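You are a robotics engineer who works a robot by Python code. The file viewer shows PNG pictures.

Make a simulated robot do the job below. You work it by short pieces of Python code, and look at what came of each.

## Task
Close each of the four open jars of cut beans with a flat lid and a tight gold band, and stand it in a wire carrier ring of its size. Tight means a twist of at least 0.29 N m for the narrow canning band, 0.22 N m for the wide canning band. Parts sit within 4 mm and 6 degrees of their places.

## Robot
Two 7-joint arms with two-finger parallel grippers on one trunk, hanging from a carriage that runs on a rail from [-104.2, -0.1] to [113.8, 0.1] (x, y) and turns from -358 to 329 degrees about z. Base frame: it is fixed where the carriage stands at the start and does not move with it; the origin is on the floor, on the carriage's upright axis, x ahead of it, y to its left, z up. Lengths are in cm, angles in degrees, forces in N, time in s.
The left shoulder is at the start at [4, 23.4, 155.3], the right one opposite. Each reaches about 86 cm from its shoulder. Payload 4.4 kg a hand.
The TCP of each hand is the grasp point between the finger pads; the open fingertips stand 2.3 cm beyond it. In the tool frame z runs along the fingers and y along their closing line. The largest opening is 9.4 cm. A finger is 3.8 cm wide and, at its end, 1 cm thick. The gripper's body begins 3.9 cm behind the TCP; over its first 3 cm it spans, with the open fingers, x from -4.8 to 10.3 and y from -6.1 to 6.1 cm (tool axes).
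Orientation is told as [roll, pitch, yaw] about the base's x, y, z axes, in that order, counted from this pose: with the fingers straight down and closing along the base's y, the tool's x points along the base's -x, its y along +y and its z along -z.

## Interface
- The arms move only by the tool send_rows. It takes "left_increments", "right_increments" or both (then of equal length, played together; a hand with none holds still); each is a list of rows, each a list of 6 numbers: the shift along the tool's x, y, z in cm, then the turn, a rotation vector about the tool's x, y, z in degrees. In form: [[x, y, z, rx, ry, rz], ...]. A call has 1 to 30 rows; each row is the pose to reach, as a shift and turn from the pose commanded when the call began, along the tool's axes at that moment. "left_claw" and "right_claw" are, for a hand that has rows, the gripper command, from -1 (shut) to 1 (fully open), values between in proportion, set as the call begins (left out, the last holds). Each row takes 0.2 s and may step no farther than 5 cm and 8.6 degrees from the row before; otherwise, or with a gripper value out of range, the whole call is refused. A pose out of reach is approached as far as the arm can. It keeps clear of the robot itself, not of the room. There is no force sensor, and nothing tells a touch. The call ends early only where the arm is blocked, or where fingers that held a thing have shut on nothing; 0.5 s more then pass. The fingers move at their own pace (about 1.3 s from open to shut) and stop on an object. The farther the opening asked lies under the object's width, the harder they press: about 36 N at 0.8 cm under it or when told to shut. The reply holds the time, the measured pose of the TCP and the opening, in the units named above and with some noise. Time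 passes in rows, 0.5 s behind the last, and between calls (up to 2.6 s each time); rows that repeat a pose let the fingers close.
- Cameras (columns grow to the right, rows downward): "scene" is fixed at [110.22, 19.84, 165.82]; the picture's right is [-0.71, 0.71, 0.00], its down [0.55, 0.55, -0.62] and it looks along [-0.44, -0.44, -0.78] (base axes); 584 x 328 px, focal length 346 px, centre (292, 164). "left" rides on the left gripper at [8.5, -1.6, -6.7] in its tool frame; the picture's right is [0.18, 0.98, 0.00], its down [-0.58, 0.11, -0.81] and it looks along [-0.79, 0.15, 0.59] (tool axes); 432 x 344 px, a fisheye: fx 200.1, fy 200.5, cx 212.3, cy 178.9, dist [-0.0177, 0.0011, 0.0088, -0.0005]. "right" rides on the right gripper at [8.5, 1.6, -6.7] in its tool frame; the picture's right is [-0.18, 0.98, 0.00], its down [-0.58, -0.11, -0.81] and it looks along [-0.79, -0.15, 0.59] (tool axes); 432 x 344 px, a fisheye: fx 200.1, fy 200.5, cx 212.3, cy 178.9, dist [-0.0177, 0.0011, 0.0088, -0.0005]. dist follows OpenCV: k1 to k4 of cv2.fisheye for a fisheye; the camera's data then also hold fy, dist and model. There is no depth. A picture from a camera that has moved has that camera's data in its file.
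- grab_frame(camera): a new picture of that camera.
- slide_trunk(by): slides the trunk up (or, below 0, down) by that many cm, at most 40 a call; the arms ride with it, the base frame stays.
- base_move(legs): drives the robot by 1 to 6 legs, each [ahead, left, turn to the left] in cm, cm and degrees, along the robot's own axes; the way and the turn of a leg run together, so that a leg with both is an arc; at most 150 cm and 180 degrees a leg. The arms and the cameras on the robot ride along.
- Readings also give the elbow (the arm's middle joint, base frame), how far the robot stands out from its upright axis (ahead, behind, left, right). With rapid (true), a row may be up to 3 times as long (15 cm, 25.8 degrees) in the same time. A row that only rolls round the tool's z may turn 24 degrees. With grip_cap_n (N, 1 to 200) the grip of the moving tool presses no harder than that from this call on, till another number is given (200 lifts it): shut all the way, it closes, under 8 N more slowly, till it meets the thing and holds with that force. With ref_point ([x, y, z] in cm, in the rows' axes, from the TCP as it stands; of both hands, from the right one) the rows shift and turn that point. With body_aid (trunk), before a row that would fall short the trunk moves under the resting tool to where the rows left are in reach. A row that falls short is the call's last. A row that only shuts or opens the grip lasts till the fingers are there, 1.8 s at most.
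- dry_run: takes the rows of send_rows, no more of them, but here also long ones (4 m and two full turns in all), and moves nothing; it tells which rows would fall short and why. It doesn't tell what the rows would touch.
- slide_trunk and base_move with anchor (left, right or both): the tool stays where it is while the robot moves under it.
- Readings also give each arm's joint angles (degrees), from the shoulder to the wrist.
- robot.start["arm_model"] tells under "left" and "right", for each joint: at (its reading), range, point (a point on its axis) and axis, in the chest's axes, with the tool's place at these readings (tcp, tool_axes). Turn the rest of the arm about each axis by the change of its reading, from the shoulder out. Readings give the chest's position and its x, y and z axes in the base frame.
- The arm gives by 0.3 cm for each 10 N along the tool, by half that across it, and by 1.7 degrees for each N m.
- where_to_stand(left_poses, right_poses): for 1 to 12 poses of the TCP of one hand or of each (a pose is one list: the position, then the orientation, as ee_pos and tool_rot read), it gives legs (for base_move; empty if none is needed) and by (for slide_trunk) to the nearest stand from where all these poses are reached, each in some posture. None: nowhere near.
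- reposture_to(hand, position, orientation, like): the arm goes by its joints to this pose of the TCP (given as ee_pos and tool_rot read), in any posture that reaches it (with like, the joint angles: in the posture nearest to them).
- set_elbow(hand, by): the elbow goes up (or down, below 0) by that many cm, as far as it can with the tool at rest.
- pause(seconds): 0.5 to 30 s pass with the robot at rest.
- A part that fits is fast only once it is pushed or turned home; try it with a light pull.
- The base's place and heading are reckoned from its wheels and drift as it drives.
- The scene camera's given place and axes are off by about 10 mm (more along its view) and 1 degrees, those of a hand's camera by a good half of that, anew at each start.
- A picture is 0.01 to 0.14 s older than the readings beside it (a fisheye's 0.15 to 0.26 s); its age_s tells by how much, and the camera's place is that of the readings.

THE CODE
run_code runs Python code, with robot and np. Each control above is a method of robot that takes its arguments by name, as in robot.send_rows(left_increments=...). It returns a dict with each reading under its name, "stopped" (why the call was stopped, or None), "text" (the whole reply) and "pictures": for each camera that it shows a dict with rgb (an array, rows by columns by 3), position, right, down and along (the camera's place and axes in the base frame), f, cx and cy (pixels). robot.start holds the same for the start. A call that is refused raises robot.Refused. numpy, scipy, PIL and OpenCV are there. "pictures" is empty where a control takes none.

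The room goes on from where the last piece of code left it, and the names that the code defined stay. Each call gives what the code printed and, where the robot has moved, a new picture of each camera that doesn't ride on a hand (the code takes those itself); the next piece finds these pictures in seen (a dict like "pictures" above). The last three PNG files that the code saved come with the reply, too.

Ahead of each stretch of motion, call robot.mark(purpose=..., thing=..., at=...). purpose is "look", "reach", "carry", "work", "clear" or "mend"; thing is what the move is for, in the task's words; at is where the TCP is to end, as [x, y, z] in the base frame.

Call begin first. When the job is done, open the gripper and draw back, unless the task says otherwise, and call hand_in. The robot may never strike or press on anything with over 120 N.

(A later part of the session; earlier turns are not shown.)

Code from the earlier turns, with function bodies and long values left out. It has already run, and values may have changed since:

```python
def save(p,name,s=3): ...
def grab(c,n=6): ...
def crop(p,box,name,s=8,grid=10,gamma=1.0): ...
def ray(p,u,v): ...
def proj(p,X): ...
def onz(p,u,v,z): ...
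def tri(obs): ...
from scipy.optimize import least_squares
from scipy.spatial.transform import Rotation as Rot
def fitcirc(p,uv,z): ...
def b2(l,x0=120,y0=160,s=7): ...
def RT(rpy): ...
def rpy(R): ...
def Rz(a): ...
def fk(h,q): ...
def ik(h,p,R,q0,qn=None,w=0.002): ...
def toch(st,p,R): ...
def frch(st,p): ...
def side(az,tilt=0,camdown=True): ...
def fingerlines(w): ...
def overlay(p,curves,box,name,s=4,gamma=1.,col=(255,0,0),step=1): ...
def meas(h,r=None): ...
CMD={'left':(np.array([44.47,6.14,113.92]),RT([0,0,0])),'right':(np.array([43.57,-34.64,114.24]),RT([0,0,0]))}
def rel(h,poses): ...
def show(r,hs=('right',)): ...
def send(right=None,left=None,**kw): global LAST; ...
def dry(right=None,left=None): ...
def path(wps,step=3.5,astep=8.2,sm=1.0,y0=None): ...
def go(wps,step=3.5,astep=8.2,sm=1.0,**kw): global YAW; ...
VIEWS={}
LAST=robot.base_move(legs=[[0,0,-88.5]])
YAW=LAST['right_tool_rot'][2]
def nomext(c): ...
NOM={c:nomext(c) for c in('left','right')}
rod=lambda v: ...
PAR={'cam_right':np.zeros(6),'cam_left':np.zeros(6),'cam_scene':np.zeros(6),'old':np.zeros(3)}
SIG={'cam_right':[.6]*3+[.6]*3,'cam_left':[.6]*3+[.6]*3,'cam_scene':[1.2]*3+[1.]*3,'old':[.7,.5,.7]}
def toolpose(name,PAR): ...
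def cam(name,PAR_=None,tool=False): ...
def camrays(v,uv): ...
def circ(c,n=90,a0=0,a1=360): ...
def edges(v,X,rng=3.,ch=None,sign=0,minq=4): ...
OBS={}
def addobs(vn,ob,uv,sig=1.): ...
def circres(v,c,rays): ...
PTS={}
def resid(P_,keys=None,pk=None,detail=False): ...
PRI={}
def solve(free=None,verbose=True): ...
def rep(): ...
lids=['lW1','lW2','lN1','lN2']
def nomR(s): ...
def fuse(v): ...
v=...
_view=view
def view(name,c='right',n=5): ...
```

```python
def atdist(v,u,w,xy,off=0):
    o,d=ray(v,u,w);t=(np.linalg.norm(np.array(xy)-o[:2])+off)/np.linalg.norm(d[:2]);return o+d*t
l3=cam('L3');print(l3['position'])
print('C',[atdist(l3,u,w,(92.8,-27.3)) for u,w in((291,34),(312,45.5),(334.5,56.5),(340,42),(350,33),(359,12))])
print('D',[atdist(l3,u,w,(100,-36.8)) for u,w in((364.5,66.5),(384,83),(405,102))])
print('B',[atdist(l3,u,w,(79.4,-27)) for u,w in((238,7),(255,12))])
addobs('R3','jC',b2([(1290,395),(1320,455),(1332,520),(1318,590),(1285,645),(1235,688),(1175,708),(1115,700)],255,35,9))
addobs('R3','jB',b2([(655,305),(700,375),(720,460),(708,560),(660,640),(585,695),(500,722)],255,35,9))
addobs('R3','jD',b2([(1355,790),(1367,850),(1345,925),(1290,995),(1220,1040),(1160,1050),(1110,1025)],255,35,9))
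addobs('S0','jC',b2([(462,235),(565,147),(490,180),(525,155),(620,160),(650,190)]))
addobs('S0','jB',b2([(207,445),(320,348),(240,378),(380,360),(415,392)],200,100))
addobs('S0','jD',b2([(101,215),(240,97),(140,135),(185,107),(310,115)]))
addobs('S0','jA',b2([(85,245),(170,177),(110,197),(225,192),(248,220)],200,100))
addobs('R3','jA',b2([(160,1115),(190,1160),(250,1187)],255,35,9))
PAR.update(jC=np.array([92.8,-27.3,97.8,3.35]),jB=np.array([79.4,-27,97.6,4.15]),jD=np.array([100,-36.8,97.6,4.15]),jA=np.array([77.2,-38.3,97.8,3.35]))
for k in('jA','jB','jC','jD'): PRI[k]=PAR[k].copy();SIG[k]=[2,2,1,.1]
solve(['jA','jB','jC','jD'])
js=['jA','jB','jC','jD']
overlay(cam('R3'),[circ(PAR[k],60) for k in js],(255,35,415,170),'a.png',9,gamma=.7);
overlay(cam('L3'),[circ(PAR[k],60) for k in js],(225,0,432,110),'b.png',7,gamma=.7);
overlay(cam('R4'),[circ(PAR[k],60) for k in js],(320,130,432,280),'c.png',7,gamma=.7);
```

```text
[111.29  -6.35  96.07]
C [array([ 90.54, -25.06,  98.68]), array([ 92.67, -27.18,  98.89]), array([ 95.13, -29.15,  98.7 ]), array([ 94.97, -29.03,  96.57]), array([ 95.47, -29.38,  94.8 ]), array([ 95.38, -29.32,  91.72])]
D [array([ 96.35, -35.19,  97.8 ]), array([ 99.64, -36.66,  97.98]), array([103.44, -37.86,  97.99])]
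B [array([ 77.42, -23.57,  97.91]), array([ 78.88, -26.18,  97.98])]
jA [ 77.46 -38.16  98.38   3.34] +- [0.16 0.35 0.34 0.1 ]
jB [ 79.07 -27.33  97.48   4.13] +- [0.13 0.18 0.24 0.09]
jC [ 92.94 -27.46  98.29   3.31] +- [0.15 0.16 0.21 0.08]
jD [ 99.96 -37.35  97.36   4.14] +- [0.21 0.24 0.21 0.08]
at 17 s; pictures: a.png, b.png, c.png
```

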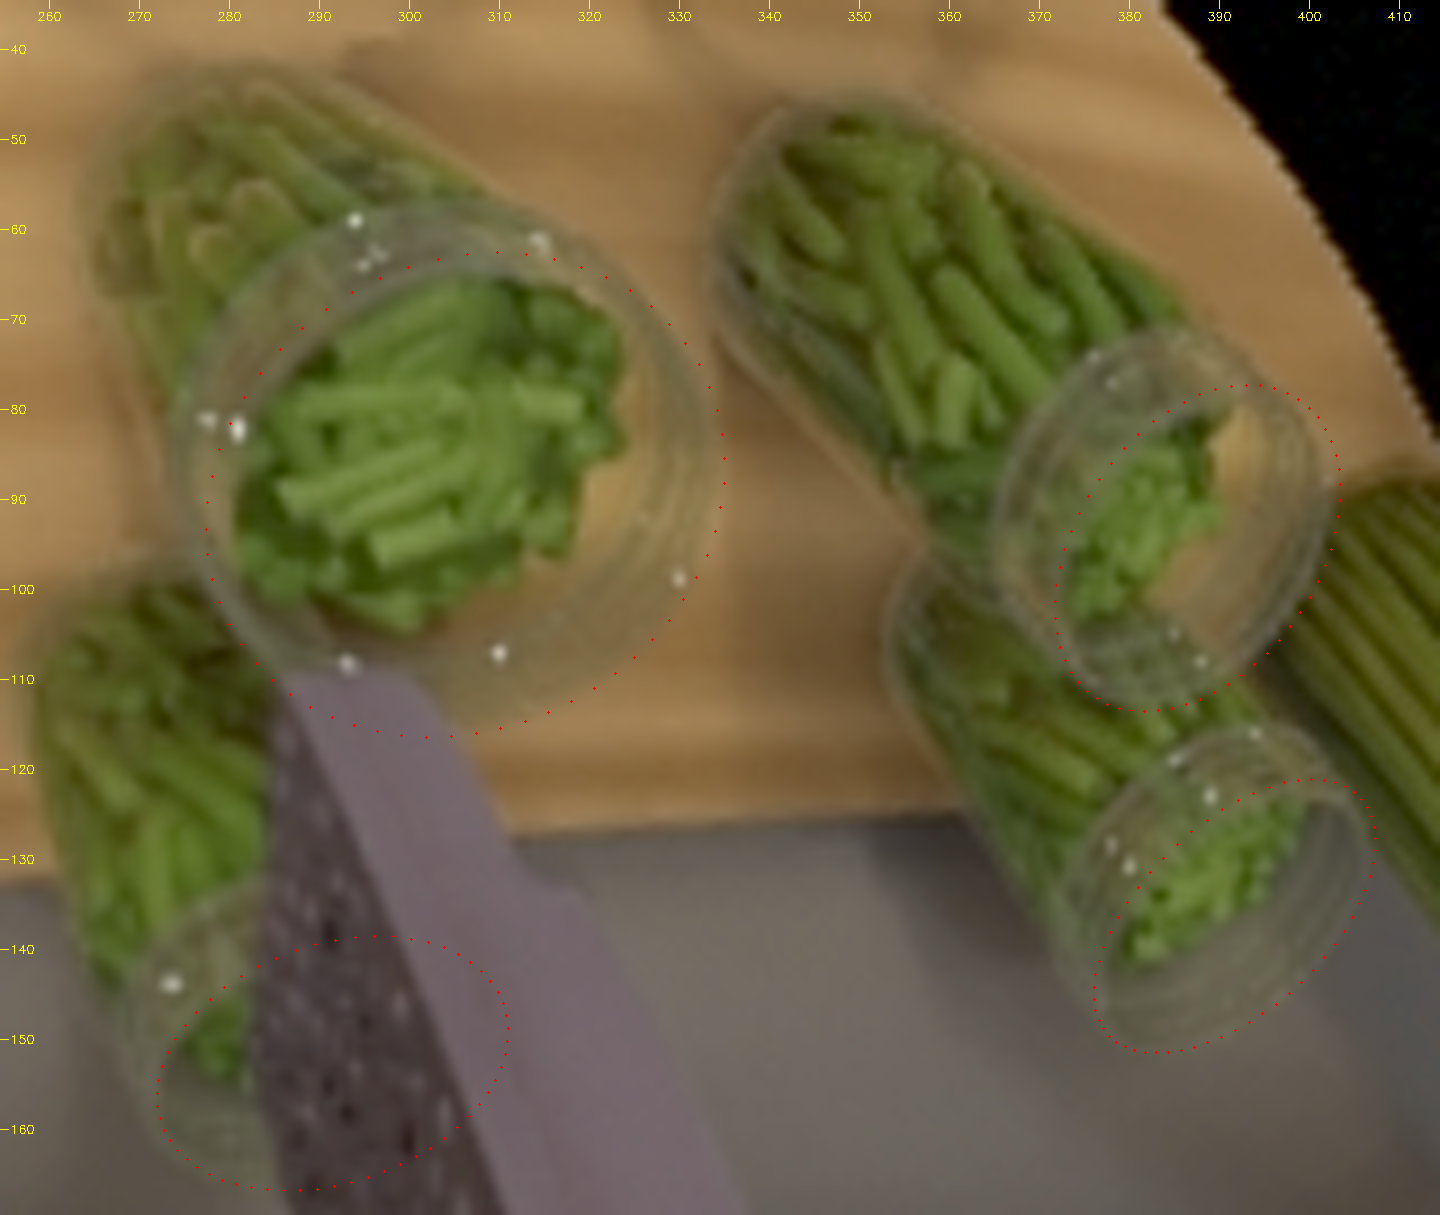

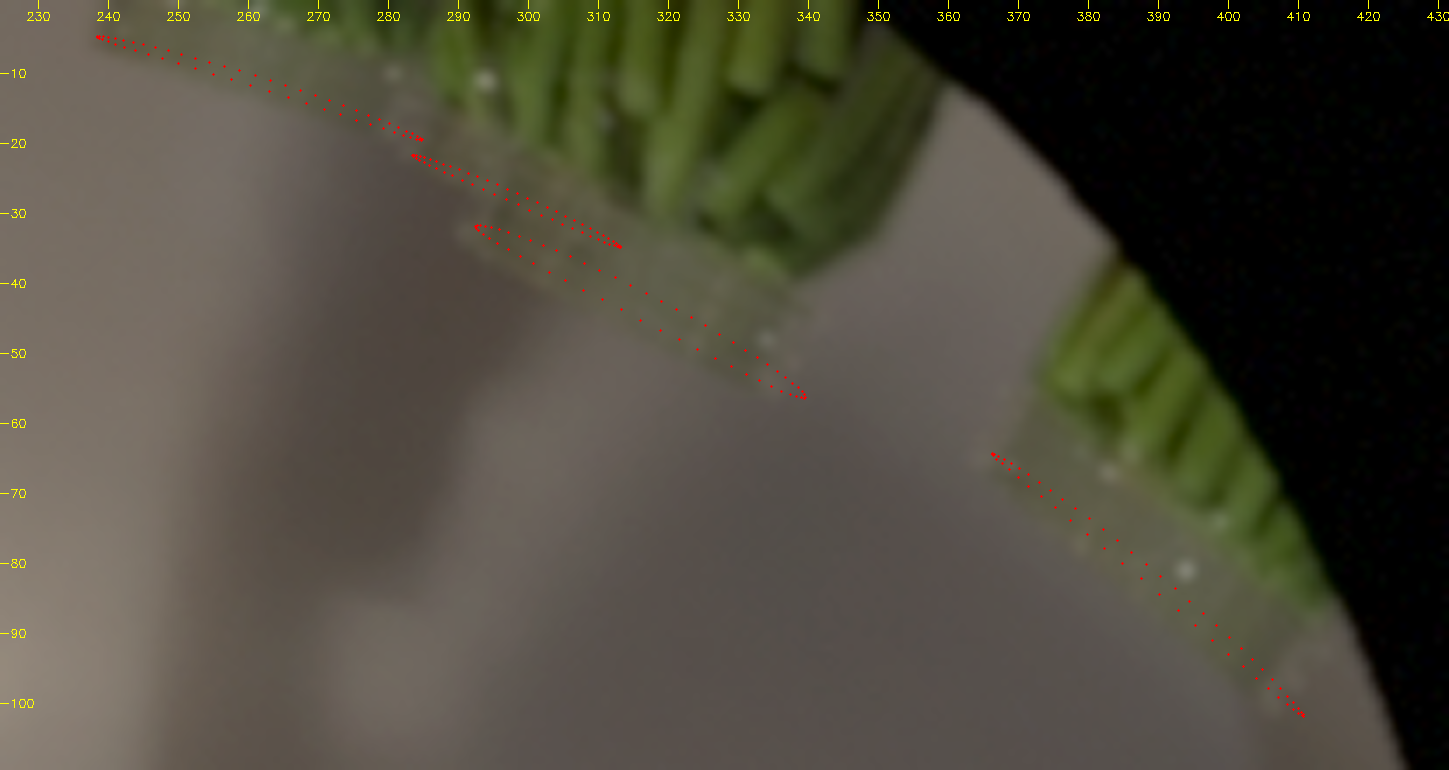

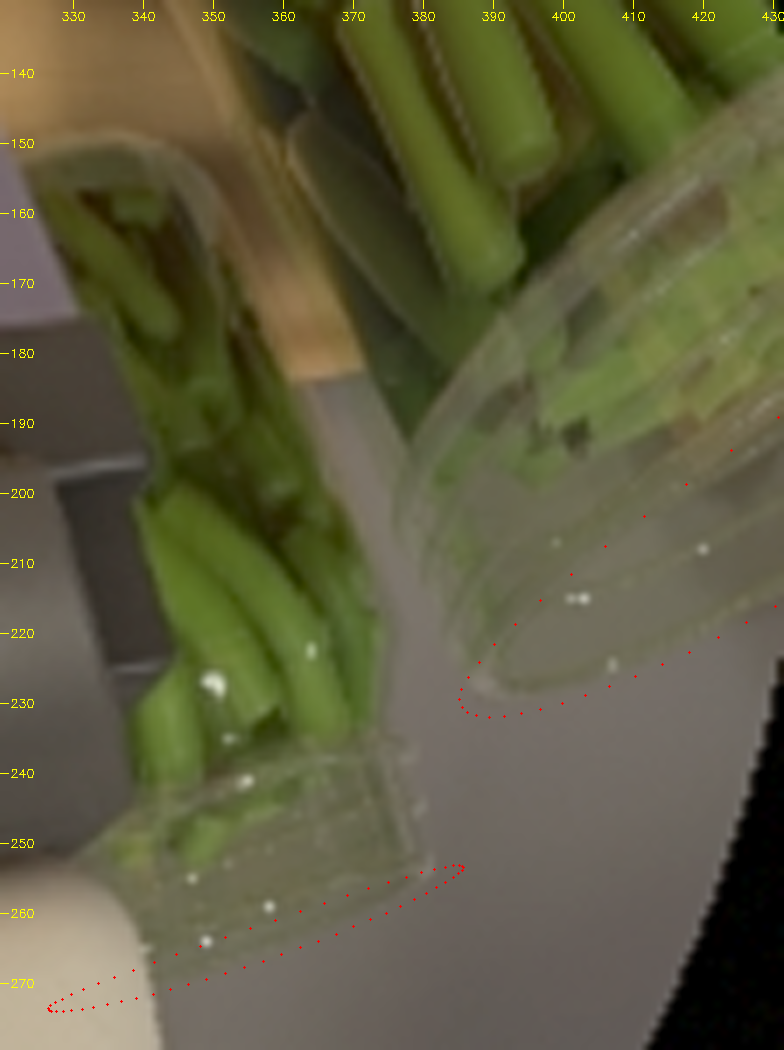

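```python
def sync(vn,gp=1.,gr=.7):
    global YAW
    h=VIEWS[vn]['cam'];p,R=toolpose(vn,PAR);p0,R0_=CMD[h]
    dv=Rot.from_matrix(R@R0_.T).as_rotvec(degrees=True)
    print('sync',vn,p-p0,dv)
    CMD[h]=(p0+gp*(p-p0),rod(gr*dv)@R0_)
    if h=='right': YAW+=gr*dv[2]
def claw(w): return float(np.clip(w/9.42*2-1,-1,1))
def grip(val,h='right',n=1,**kw): return send(**{h:[CMD[h]]*n,h+'_claw':val},**kw)
sync('R4')
robot.mark(purpose='reach',thing='narrow flat lid',at=[65.18,-27.22,90.15])
go([(65.18,-27.22,90.15,-90)],step=1.5)
grip(-1,grip_cap_n=10)
view('R5')
overlay(cam('R5'),[circ(PAR[k]) for k in lids],(110,70,330,230),'a.png',6,gamma=.7);
```

```text
sync R4 [-0.1   0.09  0.13] [ 0.25 -0.02 -0.02]
right t 17.9 pos [ 65.35 -27.26  90.13] rot [0.0, 0.3, -90.0] w 8.52 | err [ 0.17 -0.04 -0.02] [ 0.3  0.  -0. ] | q [-13.2, 12.2, -16.5, 89.2, 8.0, -73.3, 16.2] elb [57.14, 1.71, 118.77] chestz 155.23
right t 19.9 pos [ 65.36 -27.25  90.14] rot [0.0, 0.2, -90.0] w 6.48 | err [ 0.18 -0.03 -0.01] [ 0.2  0.  -0. ] | q [-13.2, 12.2, -16.5, 89.2, 8.0, -73.3, 16.2] elb [57.14, 1.71, 118.77] chestz 155.23
at 20 s; pictures: scene, a.png
```

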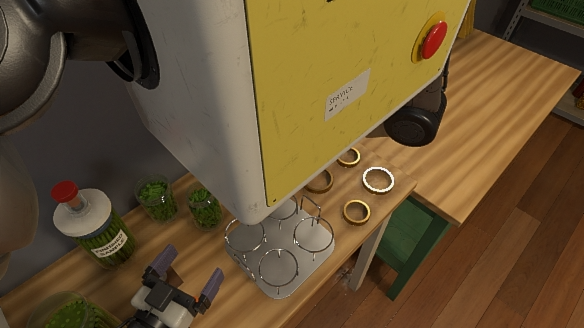

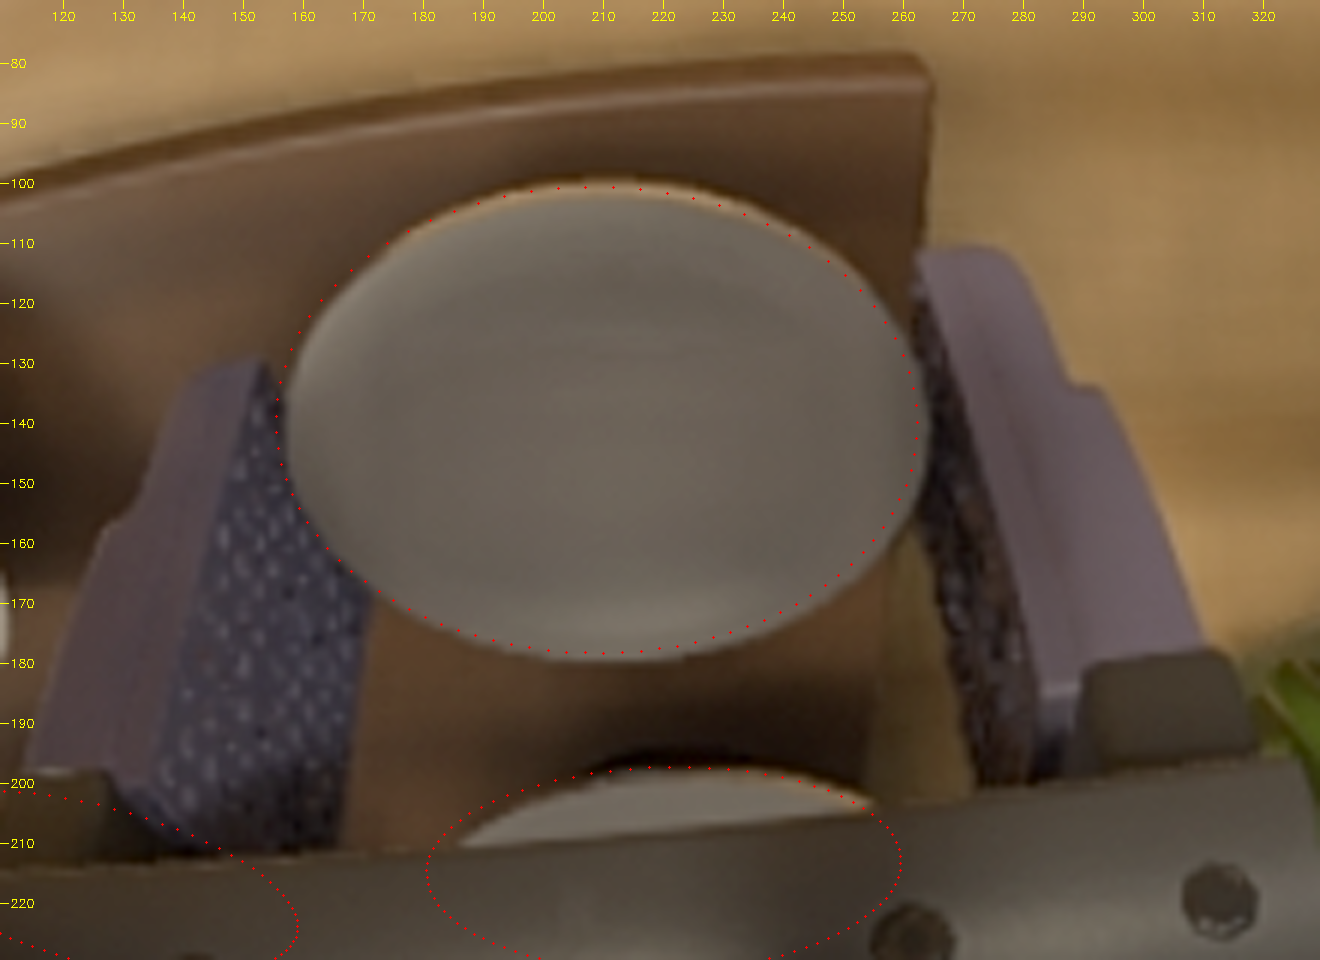

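```python
robot.mark(purpose='carry',thing='narrow flat lid',at=[92.9,-27.4,100.7])
go([(65.2,-27.2,102.5,-85),(74,-27.3,105.5,-75),(92.9,-27.4,105.5,-45)],sm=2)
view('R6');view('L6','left');view('S6','scene')
overlay(cam('R6'),[circ(PAR[k],60) for k in js],(0,0,432,250),'a.png',3.5 and 4,gamma=.7);
overlay(cam('L6'),[circ(PAR[k],60) for k in js],(200,0,432,200),'b.png',5,gamma=.7);
```

```text
right t 23.2 pos [ 93.19 -27.36 105.45] rot [0.1, 0.0, -44.9] w 6.48 | err [ 0.29  0.04 -0.05] [ 0.07 -0.07  0.1 ] | q [0.5, -2.9, -49.7, 99.4, -1.4, -101.9, 3.8] elb [68.37, -6.14, 118.01] chestz 155.23
at 23 s; pictures: scene, a.png, b.png
```

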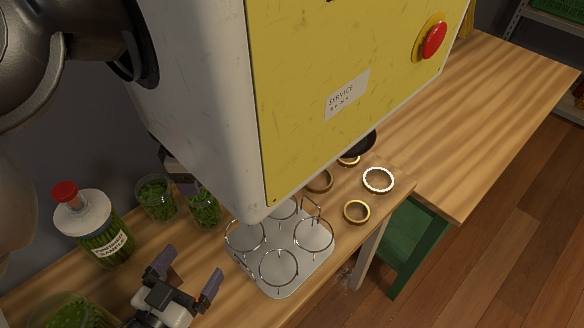

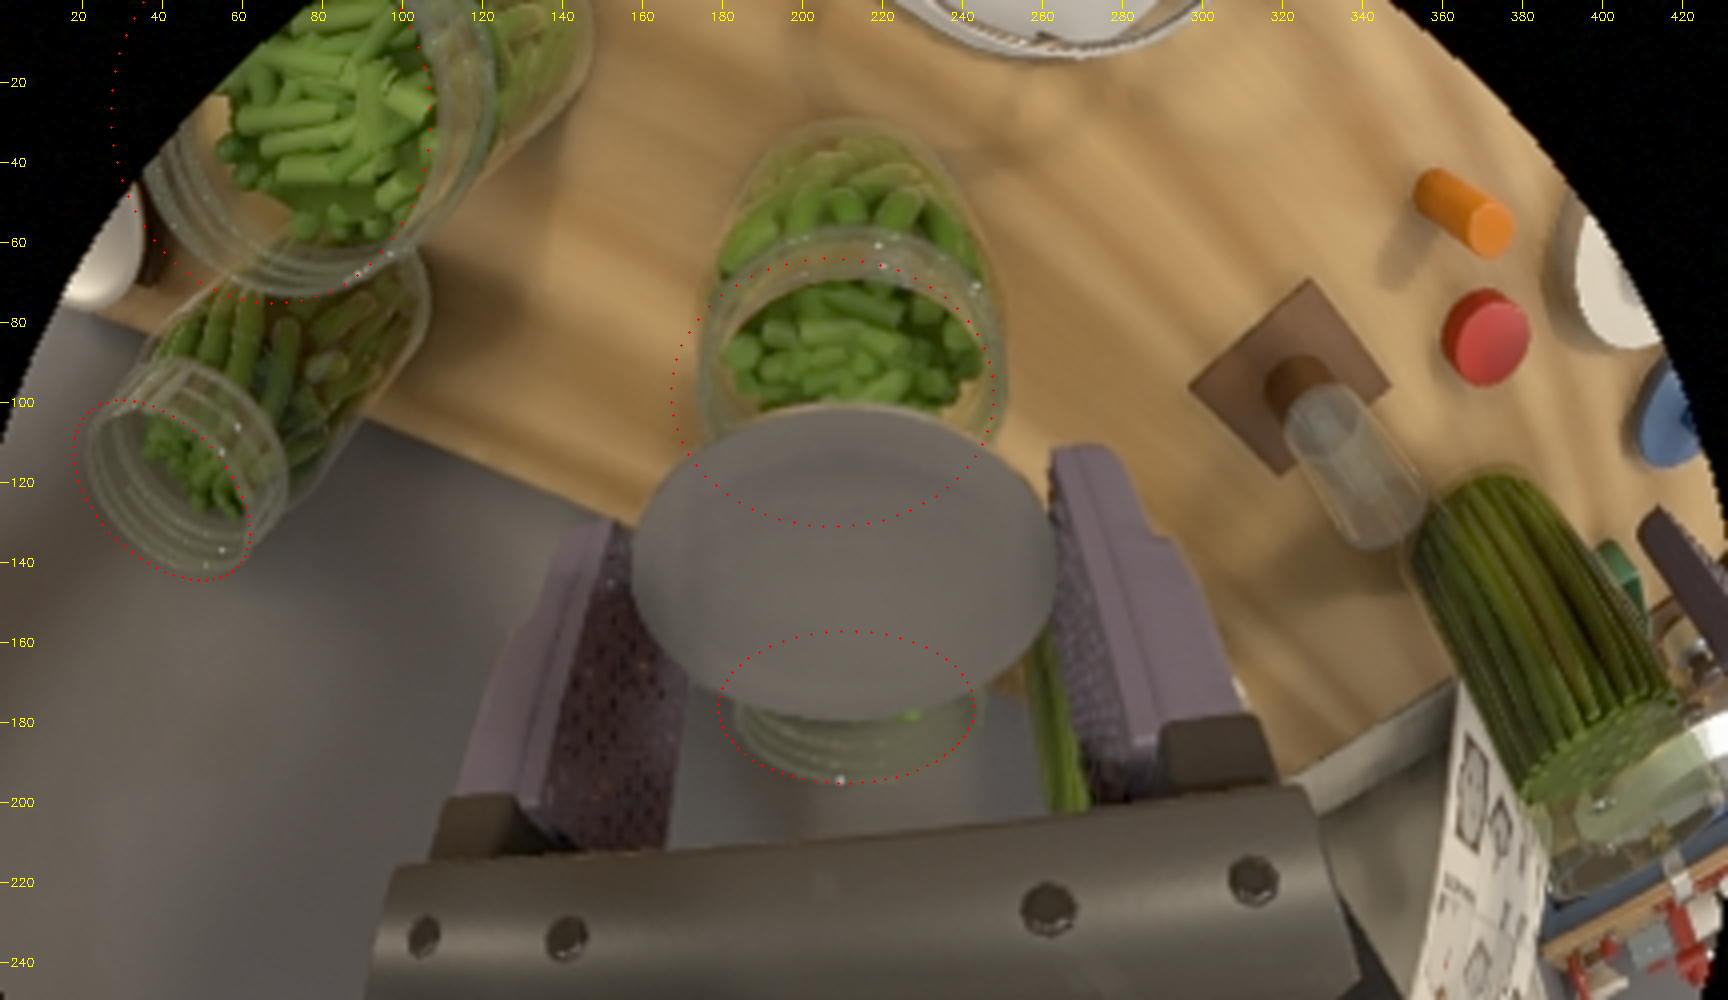

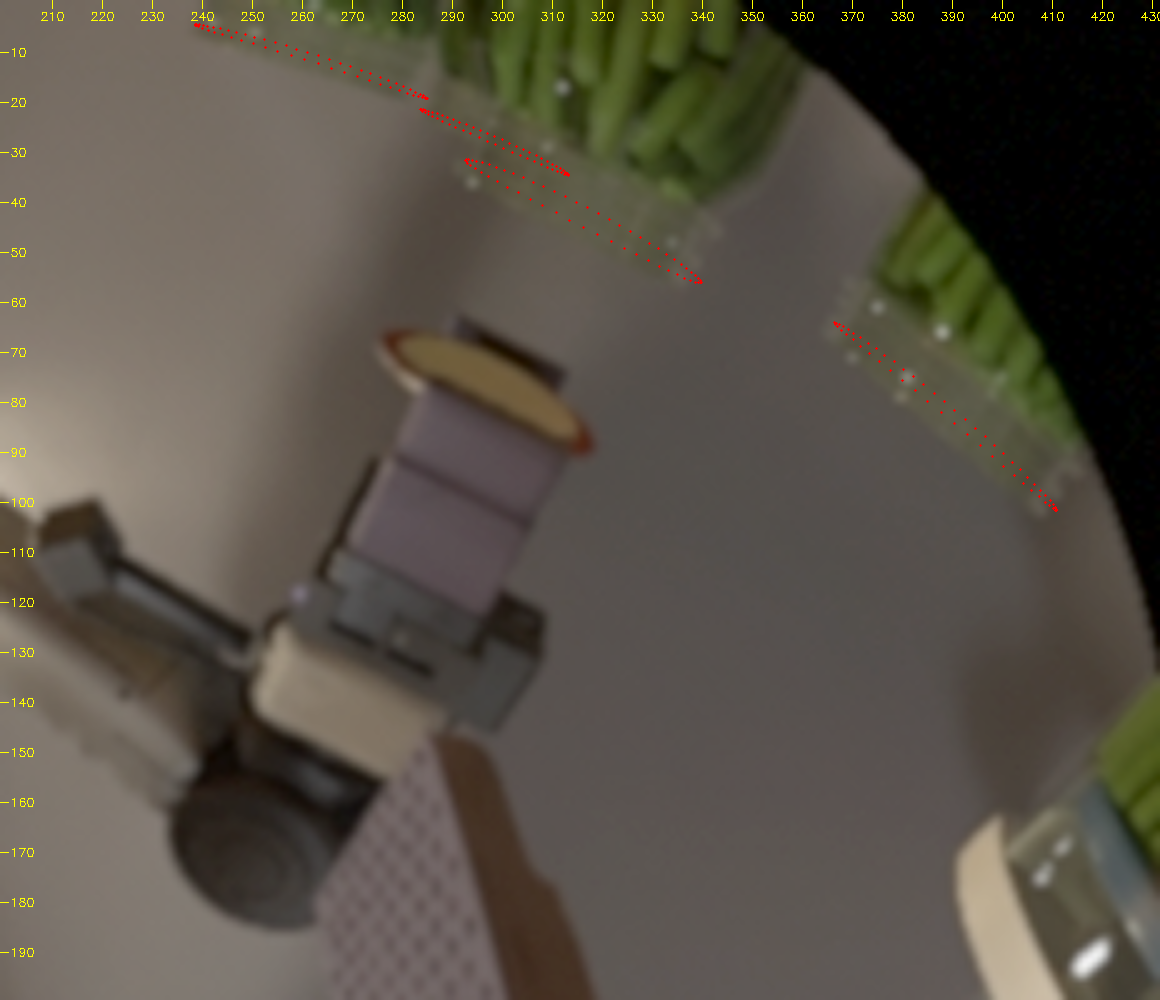

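```python
def enh(p,box,name,s=8,lo=1,hi=99.5,curves=None,col=(255,0,0)):
    q=dict(p);a=p['rgb'].astype(float);x0,y0,x1,y1=box;c=a[y0:y1,x0:x1].reshape(-1,3);c=c[c.sum(1)>15]
    l=np.percentile(c,lo,axis=0);h=np.percentile(c,hi,axis=0);q['rgb']=(np.clip((a-l)/(h-l),0,1)*255).astype(np.uint8)
    return overlay(q,curves or [],box,name,s,col=col)
enh(VIEWS['R6'],(160,20,265,125),'a.png',11);
enh(VIEWS['R6'],(10,0,150,150),'b.png',8);
enh(VIEWS['L6'],(265,5,365,105),'c.png',11);
```

```text
at 23 s; pictures: a.png, b.png, c.png
```

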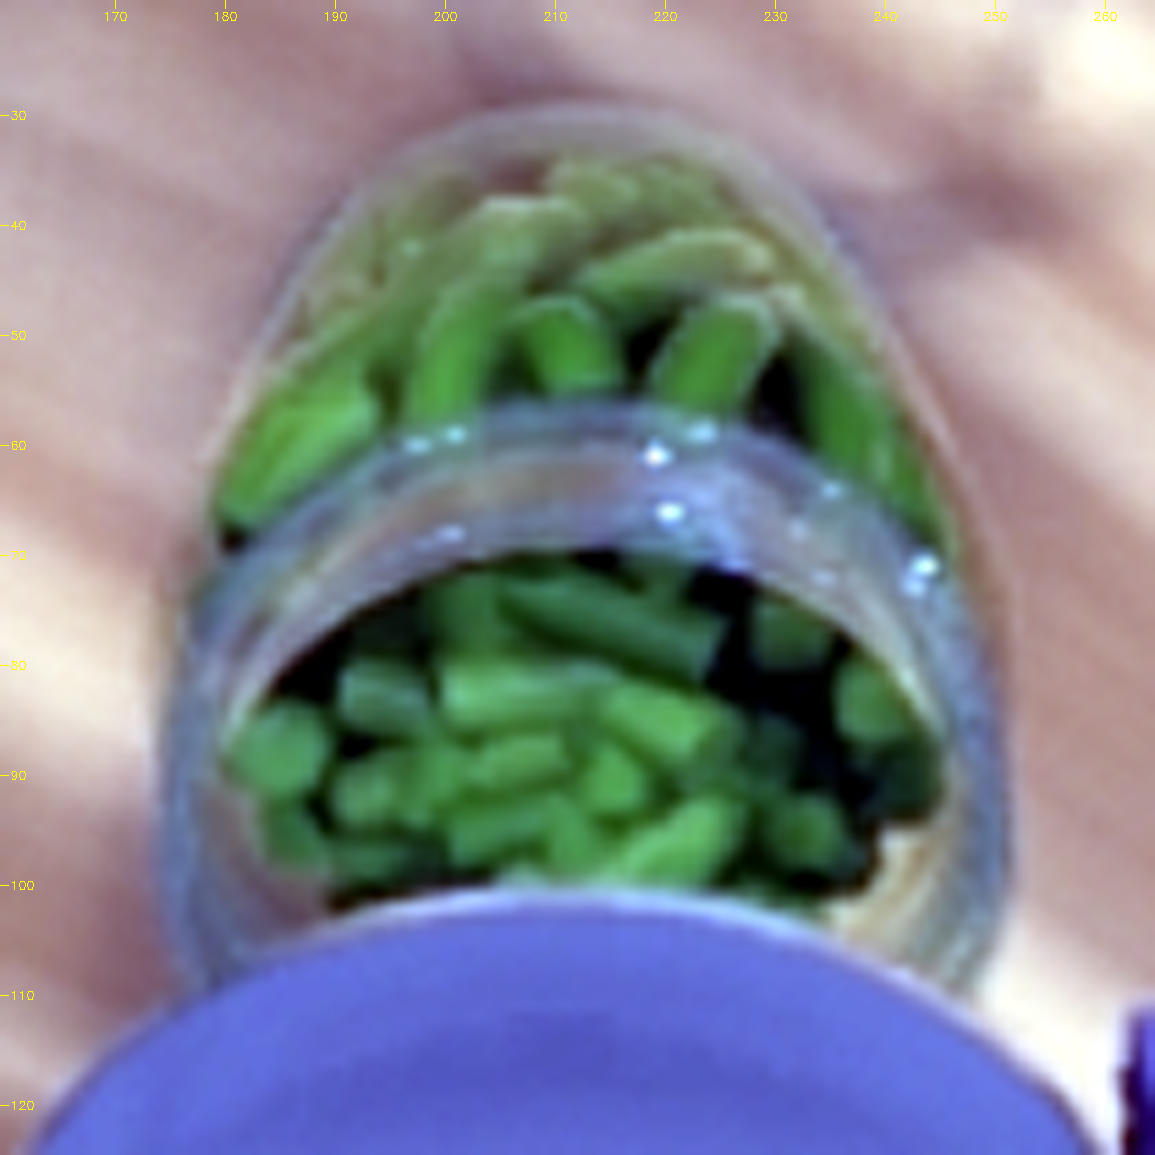

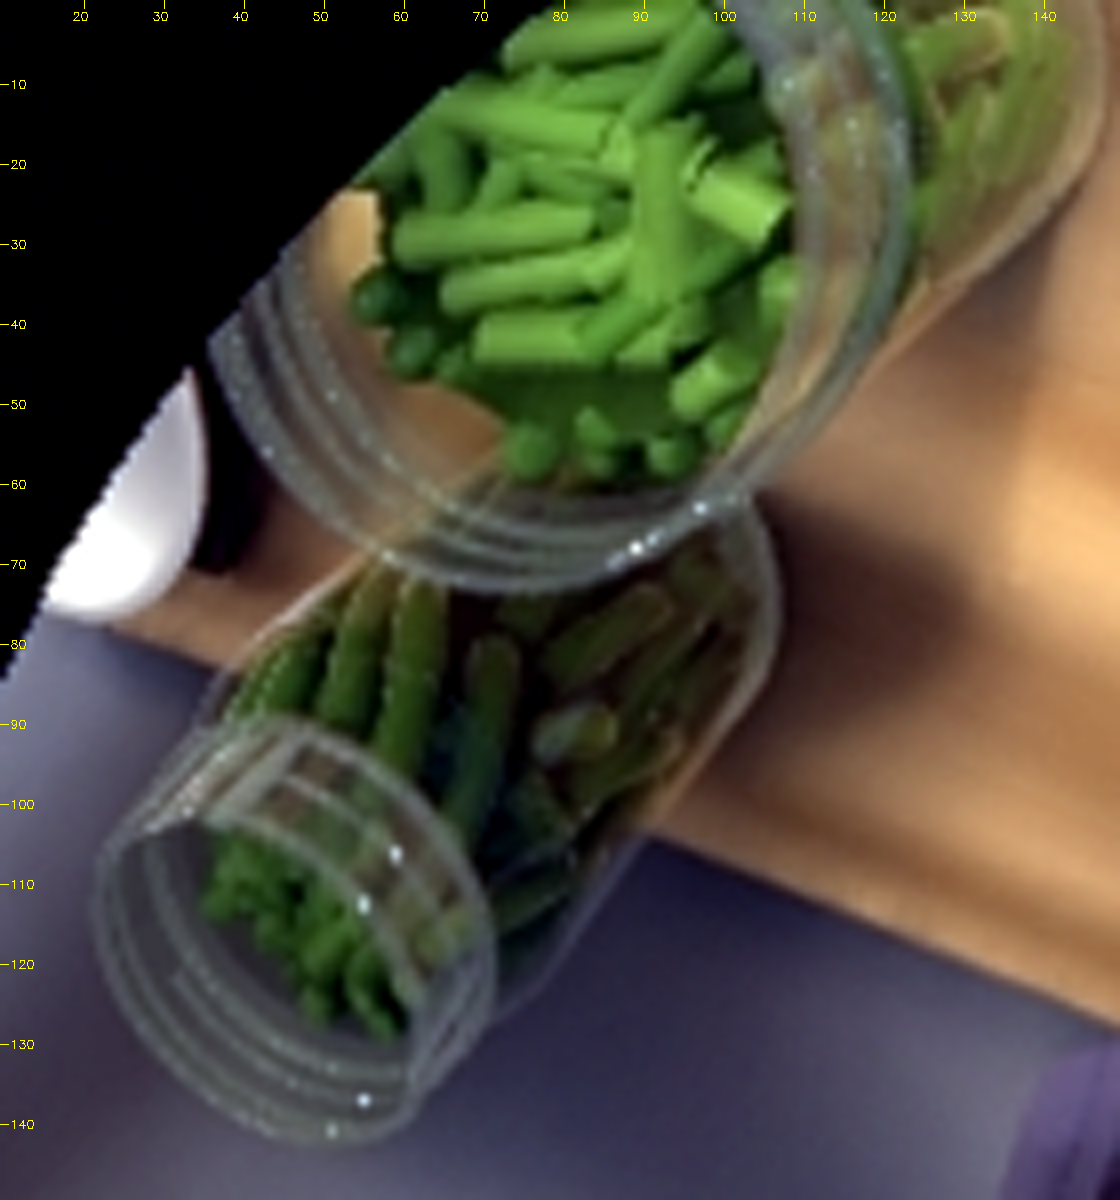

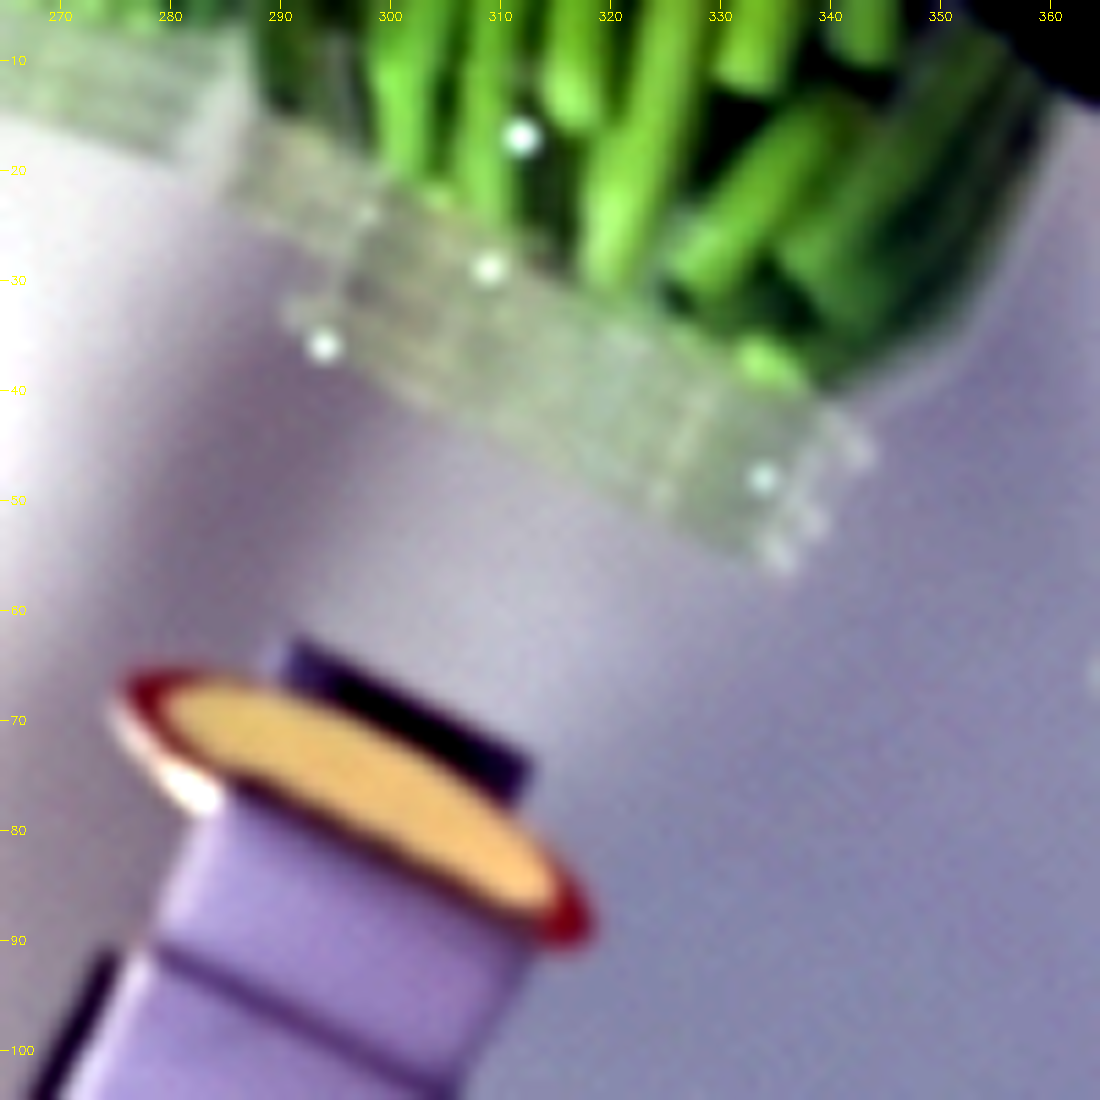

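```python
SIZE={'jA':'N','jC':'N','jB':'W','jD':'W','bN1':'bN','bN2':'bN','bW1':'bW','bW2':'bW','r1':'rN','r4':'rN','r2':'rW','r3':'rW'}
def getc(P_,ob):
    if ':' in ob:
        a,b=ob.split(':');return np.r_[P_[a][:2],P_[SIZE[a]+':'+b]]
    return P_[ob]
def deps(ob):
    if ':' in ob:
        a,b=ob.split(':');return [a,SIZE[a]+':'+b]
    return [ob]
XP={} # (view,rightview,idx)->(uv,tool point,sig)
AZ={} # (view,obj)->(uvL,uvR,sig)
def azim(v,uv): d=ray(v,*uv)[1];return np.arctan2(d[1],d[0])
wrap=lambda a:(a+np.pi)%(2*np.pi)-np.pi
def resid(P_,keys=None,detail=False):
    out={};cs={}
    def C(vn):
        if vn not in cs: cs[vn]=cam(vn,P_)
        return cs[vn]
    for k,(uv,rays,sig) in OBS.items():
        if keys is None or k in keys: out[k]=circres(C(k[0]),getc(P_,k[1]),rays)/(1 if detail else sig)
    for k,(uv,sig) in PTS.items():
        if keys is not None and k not in keys: continue
        vn,ob=k
        if ob.startswith('tip'):
            f=P_['finger'];w=VIEWS[vn]['w']/2+f[1];X=[(f[0],-w,f[2]),(-f[0],-w,f[2]),(f[0],w,f[2]),(-f[0],w,f[2])]
            out[k]=(proj(cam(vn,P_,True),np.array(X))-uv).ravel()/(1 if detail else sig)
        else: out[k]=(proj(C(vn),P_[ob])[0]-uv)/(1 if detail else sig)
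    for k,(uv,X,sig) in XP.items():
        if keys is None:
            p,R=toolpose(k[1],P_);out[k]=(proj(C(k[0]),p+R@np.array(X))[0]-uv)/(1 if detail else sig)
    for k,(rays,sig) in AZ.items():
        if keys is None or k in keys:
            v=C(k[0]);D=rays@np.array([v['right'],v['down'],v['along']]);d=P_[k[1]][:2]-v['position'][:2]
            out[k+('az',)]=np.array([wrap(np.arctan2(D[:,1],D[:,0])-np.arctan2(d[1],d[0])).mean()*v['f']*np.linalg.norm(D[0,:2])])/(1 if detail else sig)
    return out
def solve(free=None,verbose=True,only=None):
    allk=list(OBS)+list(PTS)+list(AZ)
    if free is None:
        used=set(sum([deps(k[1])+['v_'+k[0]] for k in allk],[]))|{'v_'+k[i] for k in XP for i in(0,1)}
        free=[k for k in PAR if k in used or k in('cam_right','cam_left','cam_scene','old','finger')];keys=None
    else: keys={k for k in allk if set(deps(k[1])+['v_'+k[0]])&set(free)}
    ix=np.cumsum([0]+[len(PAR[k]) for k in free])
    def un(x):
        P_=dict(PAR)
        for i,k in enumerate(free): P_[k]=x[ix[i]:ix[i+1]]
        return P_
    def f(x):
        P_=un(x);rs=resid(P_,keys)
        r=np.concatenate([np.sign(a)*np.sqrt((c:=(.5 if k in OBS else 4))*np.log1p(a**2/c)) for k,a in rs.items()])
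        return np.concatenate([r]+[(P_[k]-PRI.get(k,0))/SIG[k] for k in free if k in SIG])
    r=least_squares(f,np.concatenate([PAR[k] for k in free]),method='trf',max_nfev=15,ftol=1e-4);PAR.update(un(r.x))
    sd=np.sqrt(np.abs(np.diag(np.linalg.pinv(r.jac.T@r.jac))))
    if verbose:
        for i,k in enumerate(free):
            if (k in only if only else not k.startswith('v_')): print(k,PAR[k],'+-',sd[ix[i]:ix[i+1]])
def setp(k,v,s=None):
    PAR[k]=np.array(v,float)
    if s is not None: PRI[k]=PAR[k].copy();SIG[k]=s
for k in js:
    setp(k,PAR[k][:2],[2,2])
    for vn in('R3','S0'):
        o=OBS.pop((vn,k),None)
        if o is not None: OBS[(vn,k+':o')]=(o[0],o[1],2.)
setp('N:o',[98.3,3.2],[.4,.2]);setp('W:o',[97.5,4.0],[.4,.2]);setp('N:i',[98.3,2.9],[.3,.3]);setp('W:i',[97.5,3.7],[.3,.3]);setp('N:b',[86,3.7],[.3,.3]);setp('W:b',[86,3.6],[.3,.3])
addobs('R6','jC:i',b2([(226,745),(262,680),(340,620),(430,575),(520,553),(600,550),(700,560),(790,595),(870,655),(925,725),(943,780)],160,20,11))
addobs('R6','jC:b',b2([(345,200),(410,146),(490,112),(580,100),(670,110),(750,142),(815,200)],160,20,11))
addobs('R6','jA:o',b2([(100,870),(94,920),(112,985),(155,1055),(220,1115),(290,1143),(350,1143),(395,1128)],10,0,8))
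addobs('R6','jB:o',b2([(210,350),(228,410),(265,470),(325,530),(400,575),(480,593),(560,588),(630,563)],10,0,8))
addobs('R6','jB:i',b2([(745,30),(770,110),(792,200),(797,290),(780,365),(745,435)],10,0,8))
addobs('R6','jA:b',b2([(755,505),(778,560),(783,620),(775,675)],10,0,8))
addobs('R6','jB:b',b2([(1098,20),(1107,70),(1102,130),(1085,175)],10,0,8))
addobs('R3','jC:b',b2([(718,315),(709,240),(730,165),(780,112),(850,92),(915,105)],255,35,9))
addobs('R3','jB:b',b2([(78,235),(88,165),(135,100),(205,65),(275,62),(335,85)],255,35,9))
addobs('R4','jB:b',b2([(1003,330),(997,280),(1015,230),(1055,192),(1105,180),(1155,185)],0,0,3),1.5)
def addaz(vn,ob,uv,sig=.7): AZ[(vn,ob)]=(camrays(VIEWS[vn],uv),sig)
addaz('R6','jC',[(173.6,88),(251.5,88),(181,53),(241.5,50)],.5)
addaz('L6','jC',[(290.2,33),(340,52)],.7)
addaz('L6','jA',[(284.3,22),(313,34)],5)
for i,(uv,X) in enumerate([((291.3,62),(1.87,-4.1,2.3)),((313.3,73.8),(-1.87,-4.1,2.3)),((285.3,75),(1.87,3.25,2.3)),((313.5,88),(-1.87,3.25,2.3))]): XP[('L6','R6',i)]=(np.array(uv),X,1.)
import time;t0=time.time();solve();print(time.time()-t0)
def inhand(vn,r,z0=1.85,ch=[-.5,0,1],sign=0,rng=4,a0=0,a1=360):
    v=cam(vn,tool=True);c=np.array([0,0,z0,r])
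    for rg in(rng,2):
        uv=edges(v,circ(c,60,a0,a1),rg,ch=ch,sign=sign,minq=2);rays=camrays(v,uv)
        c[:3]=least_squares(lambda q:circres(v,np.r_[q,r],rays),c[:3],loss='cauchy',f_scale=.5).x
    return c,uv
c,uv=inhand('R6',3.35,ch=None);print('lid in hand',c, inhand('R5',3.35,ch=None)[0])
p,R=toolpose('R6',PAR);lw=p+R@c[:3];print('lid world',lw,'tcp',p,PAR['v_R6'])
l6=cam('L6');d=np.linalg.norm(lw[:2]-l6['position'][:2])
print('left view lid-jar',(azim(l6,(274.3,68))+azim(l6,(318.7,88.5))-azim(l6,(290.2,33))-azim(l6,(340,52)))/2*d, 'r lid',(azim(l6,(274.3,68))-azim(l6,(318.7,88.5)))/2*d,'r thr',(azim(l6,(290.2,33))-azim(l6,(340,52)))/2*d)
enh(l6,(265,5,365,105),'c.png',11,curves=[circ(np.r_[lw,3.35],60)]+[circ(getc(PAR,k+':o'),60) for k in js]);
enh(cam('R6'),(150,20,275,190),'a.png',7,curves=[circ(np.r_[lw,3.35],60)]+[circ(getc(PAR,'jC:'+k),60) for k in 'oib']);
```

```text
cam_right [ 0.2   0.07 -0.45 -0.08 -0.4   0.03] +- [0.07 0.05 0.08 0.14 0.15 0.16]
cam_left [ 0.53  0.35  0.53 -0.39 -0.51 -0.46] +- [0.09 0.07 0.09 0.19 0.26 0.2 ]
cam_scene [-0.32  0.8  -0.19 -0.3   0.26  0.06] +- [0.61 0.66 0.68 0.4  0.36 0.32]
old [-0.19 -0.42 -0.43] +- [0.23 0.2  0.26]
lW1 [ 53.24 -36.51  88.4    4.14] +- [0.1  0.13 0.14 0.03]
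lW2 [ 64.32 -37.52  88.36   4.16] +- [0.08 0.12 0.14 0.03]
lN1 [ 54.16 -26.18  88.44   3.34] +- [0.09 0.1  0.12 0.02]
lN2 [ 65.19 -27.15  88.38   3.36] +- [0.06 0.09 0.13 0.02]
finger [1.84 0.04 2.28] +- [0.03 0.03 0.05]
matc1 [ 50.98 -22.73  86.21] +- [0.13 0.13 0.17]
matc2 [ 68.91 -24.26  86.17] +- [0.09 0.14 0.26]
jC [ 93.12 -27.18] +- [0.09 0.1 ]
jB [ 79.31 -27.28] +- [0.09 0.11]
jD [100.1  -37.14] +- [0.33 0.33]
jA [ 77.52 -38.26] +- [0.13 0.18]
N:o [98.35  3.16] +- [0.15 0.09]
W:o [97.48  3.99] +- [0.16 0.1 ]
N:i [98.36  2.86] +- [0.2  0.07]
W:i [97.48  3.86] +- [0.25 0.12]
N:b [85.98  3.72] +- [0.23 0.1 ]
W:b [85.78  3.69] +- [0.24 0.1 ]
3.026679515838623
lid in hand [ 0.1  -0.04  1.62  3.35] [ 0.14 -0.02  1.59  3.35]
lid world [ 93.02 -27.26 103.89] tcp [ 93.11 -27.3  105.51] [-0.08  0.    0.03 -0.    0.02 -0.  ]
left view lid-jar -0.22781693260869862 r lid -3.326669275516231 r thr -3.3166652306197872
at 23 s; pictures: c.png, a.png
```

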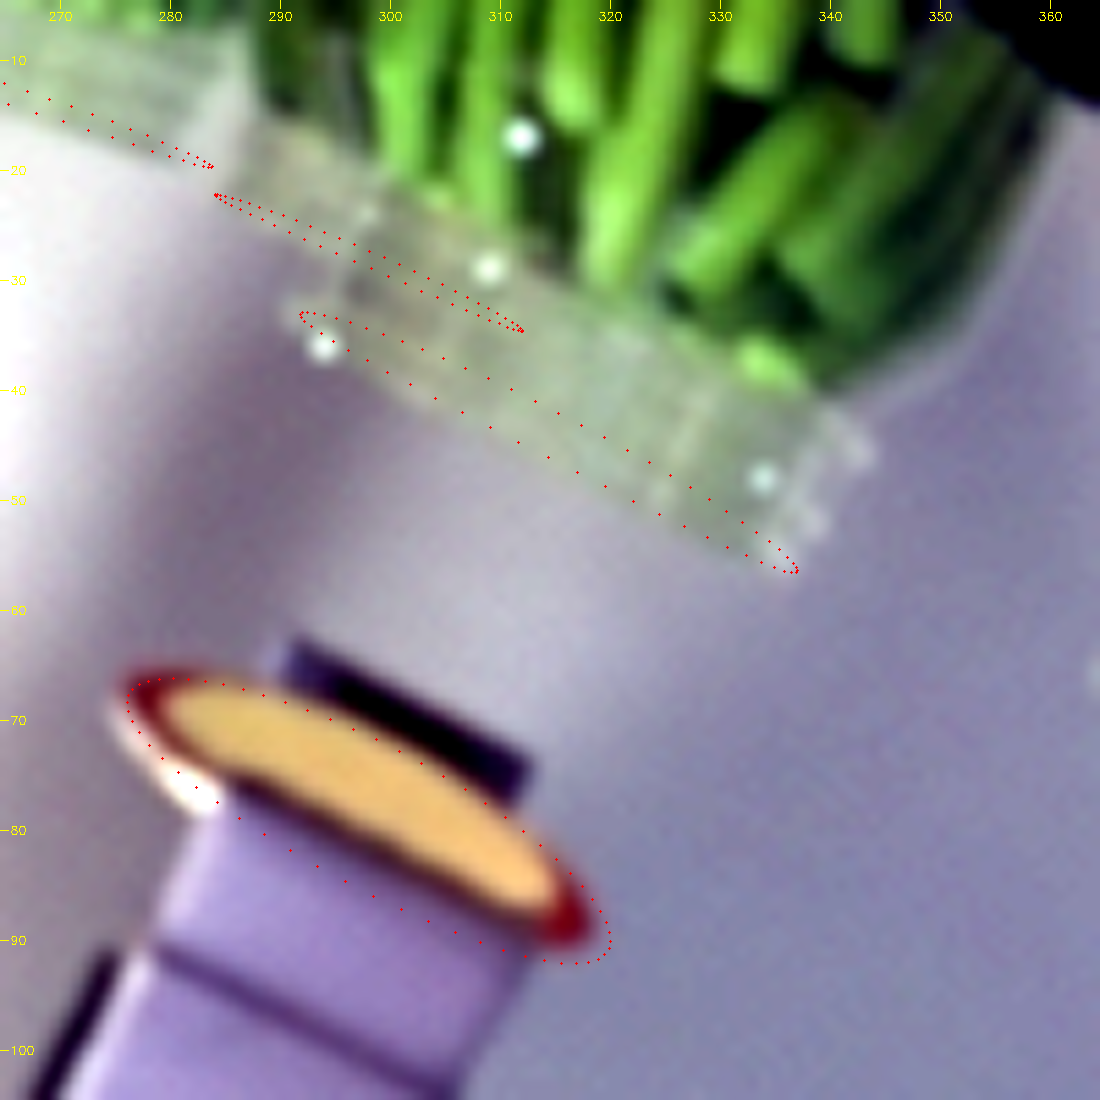

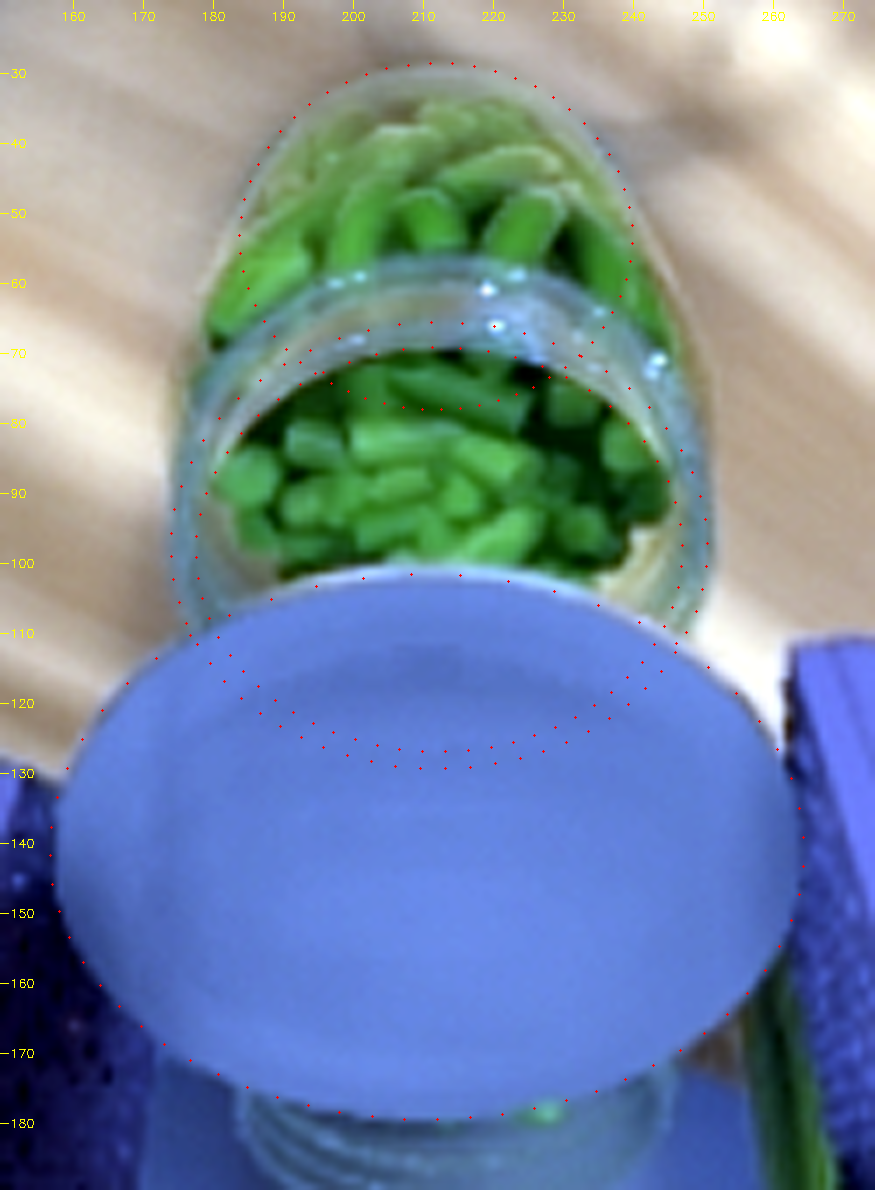

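```python
sync('R6')
go([(93.35,-27.37,100.7,-45)],step=1.6)
view('R7');view('L7','left')
enh(cam('L7'),(265,5,365,105),'c.png',11,curves=[circ(getc(PAR,k+':o'),30) for k in ['jC']]);
enh(cam('R7'),(140,30,290,200),'a.png',7,curves=[circ(getc(PAR,'jC:'+k),40) for k in 'ob']);
```

```text
sync R6 [0.21 0.1  0.01] [ 0.02 -0.15  0.12]
right t 24.5 pos [ 93.22 -27.52 100.65] rot [-0.5, -0.1, -44.9] w 6.48 | err [-0.13 -0.15 -0.05] [-0.42  0.28  0.1 ] | q [0.5, -2.8, -49.8, 91.0, -1.8, -93.4, 4.2] elb [68.37, -6.14, 118.01] chestz 155.23
at 25 s; pictures: scene, c.png, a.png
```

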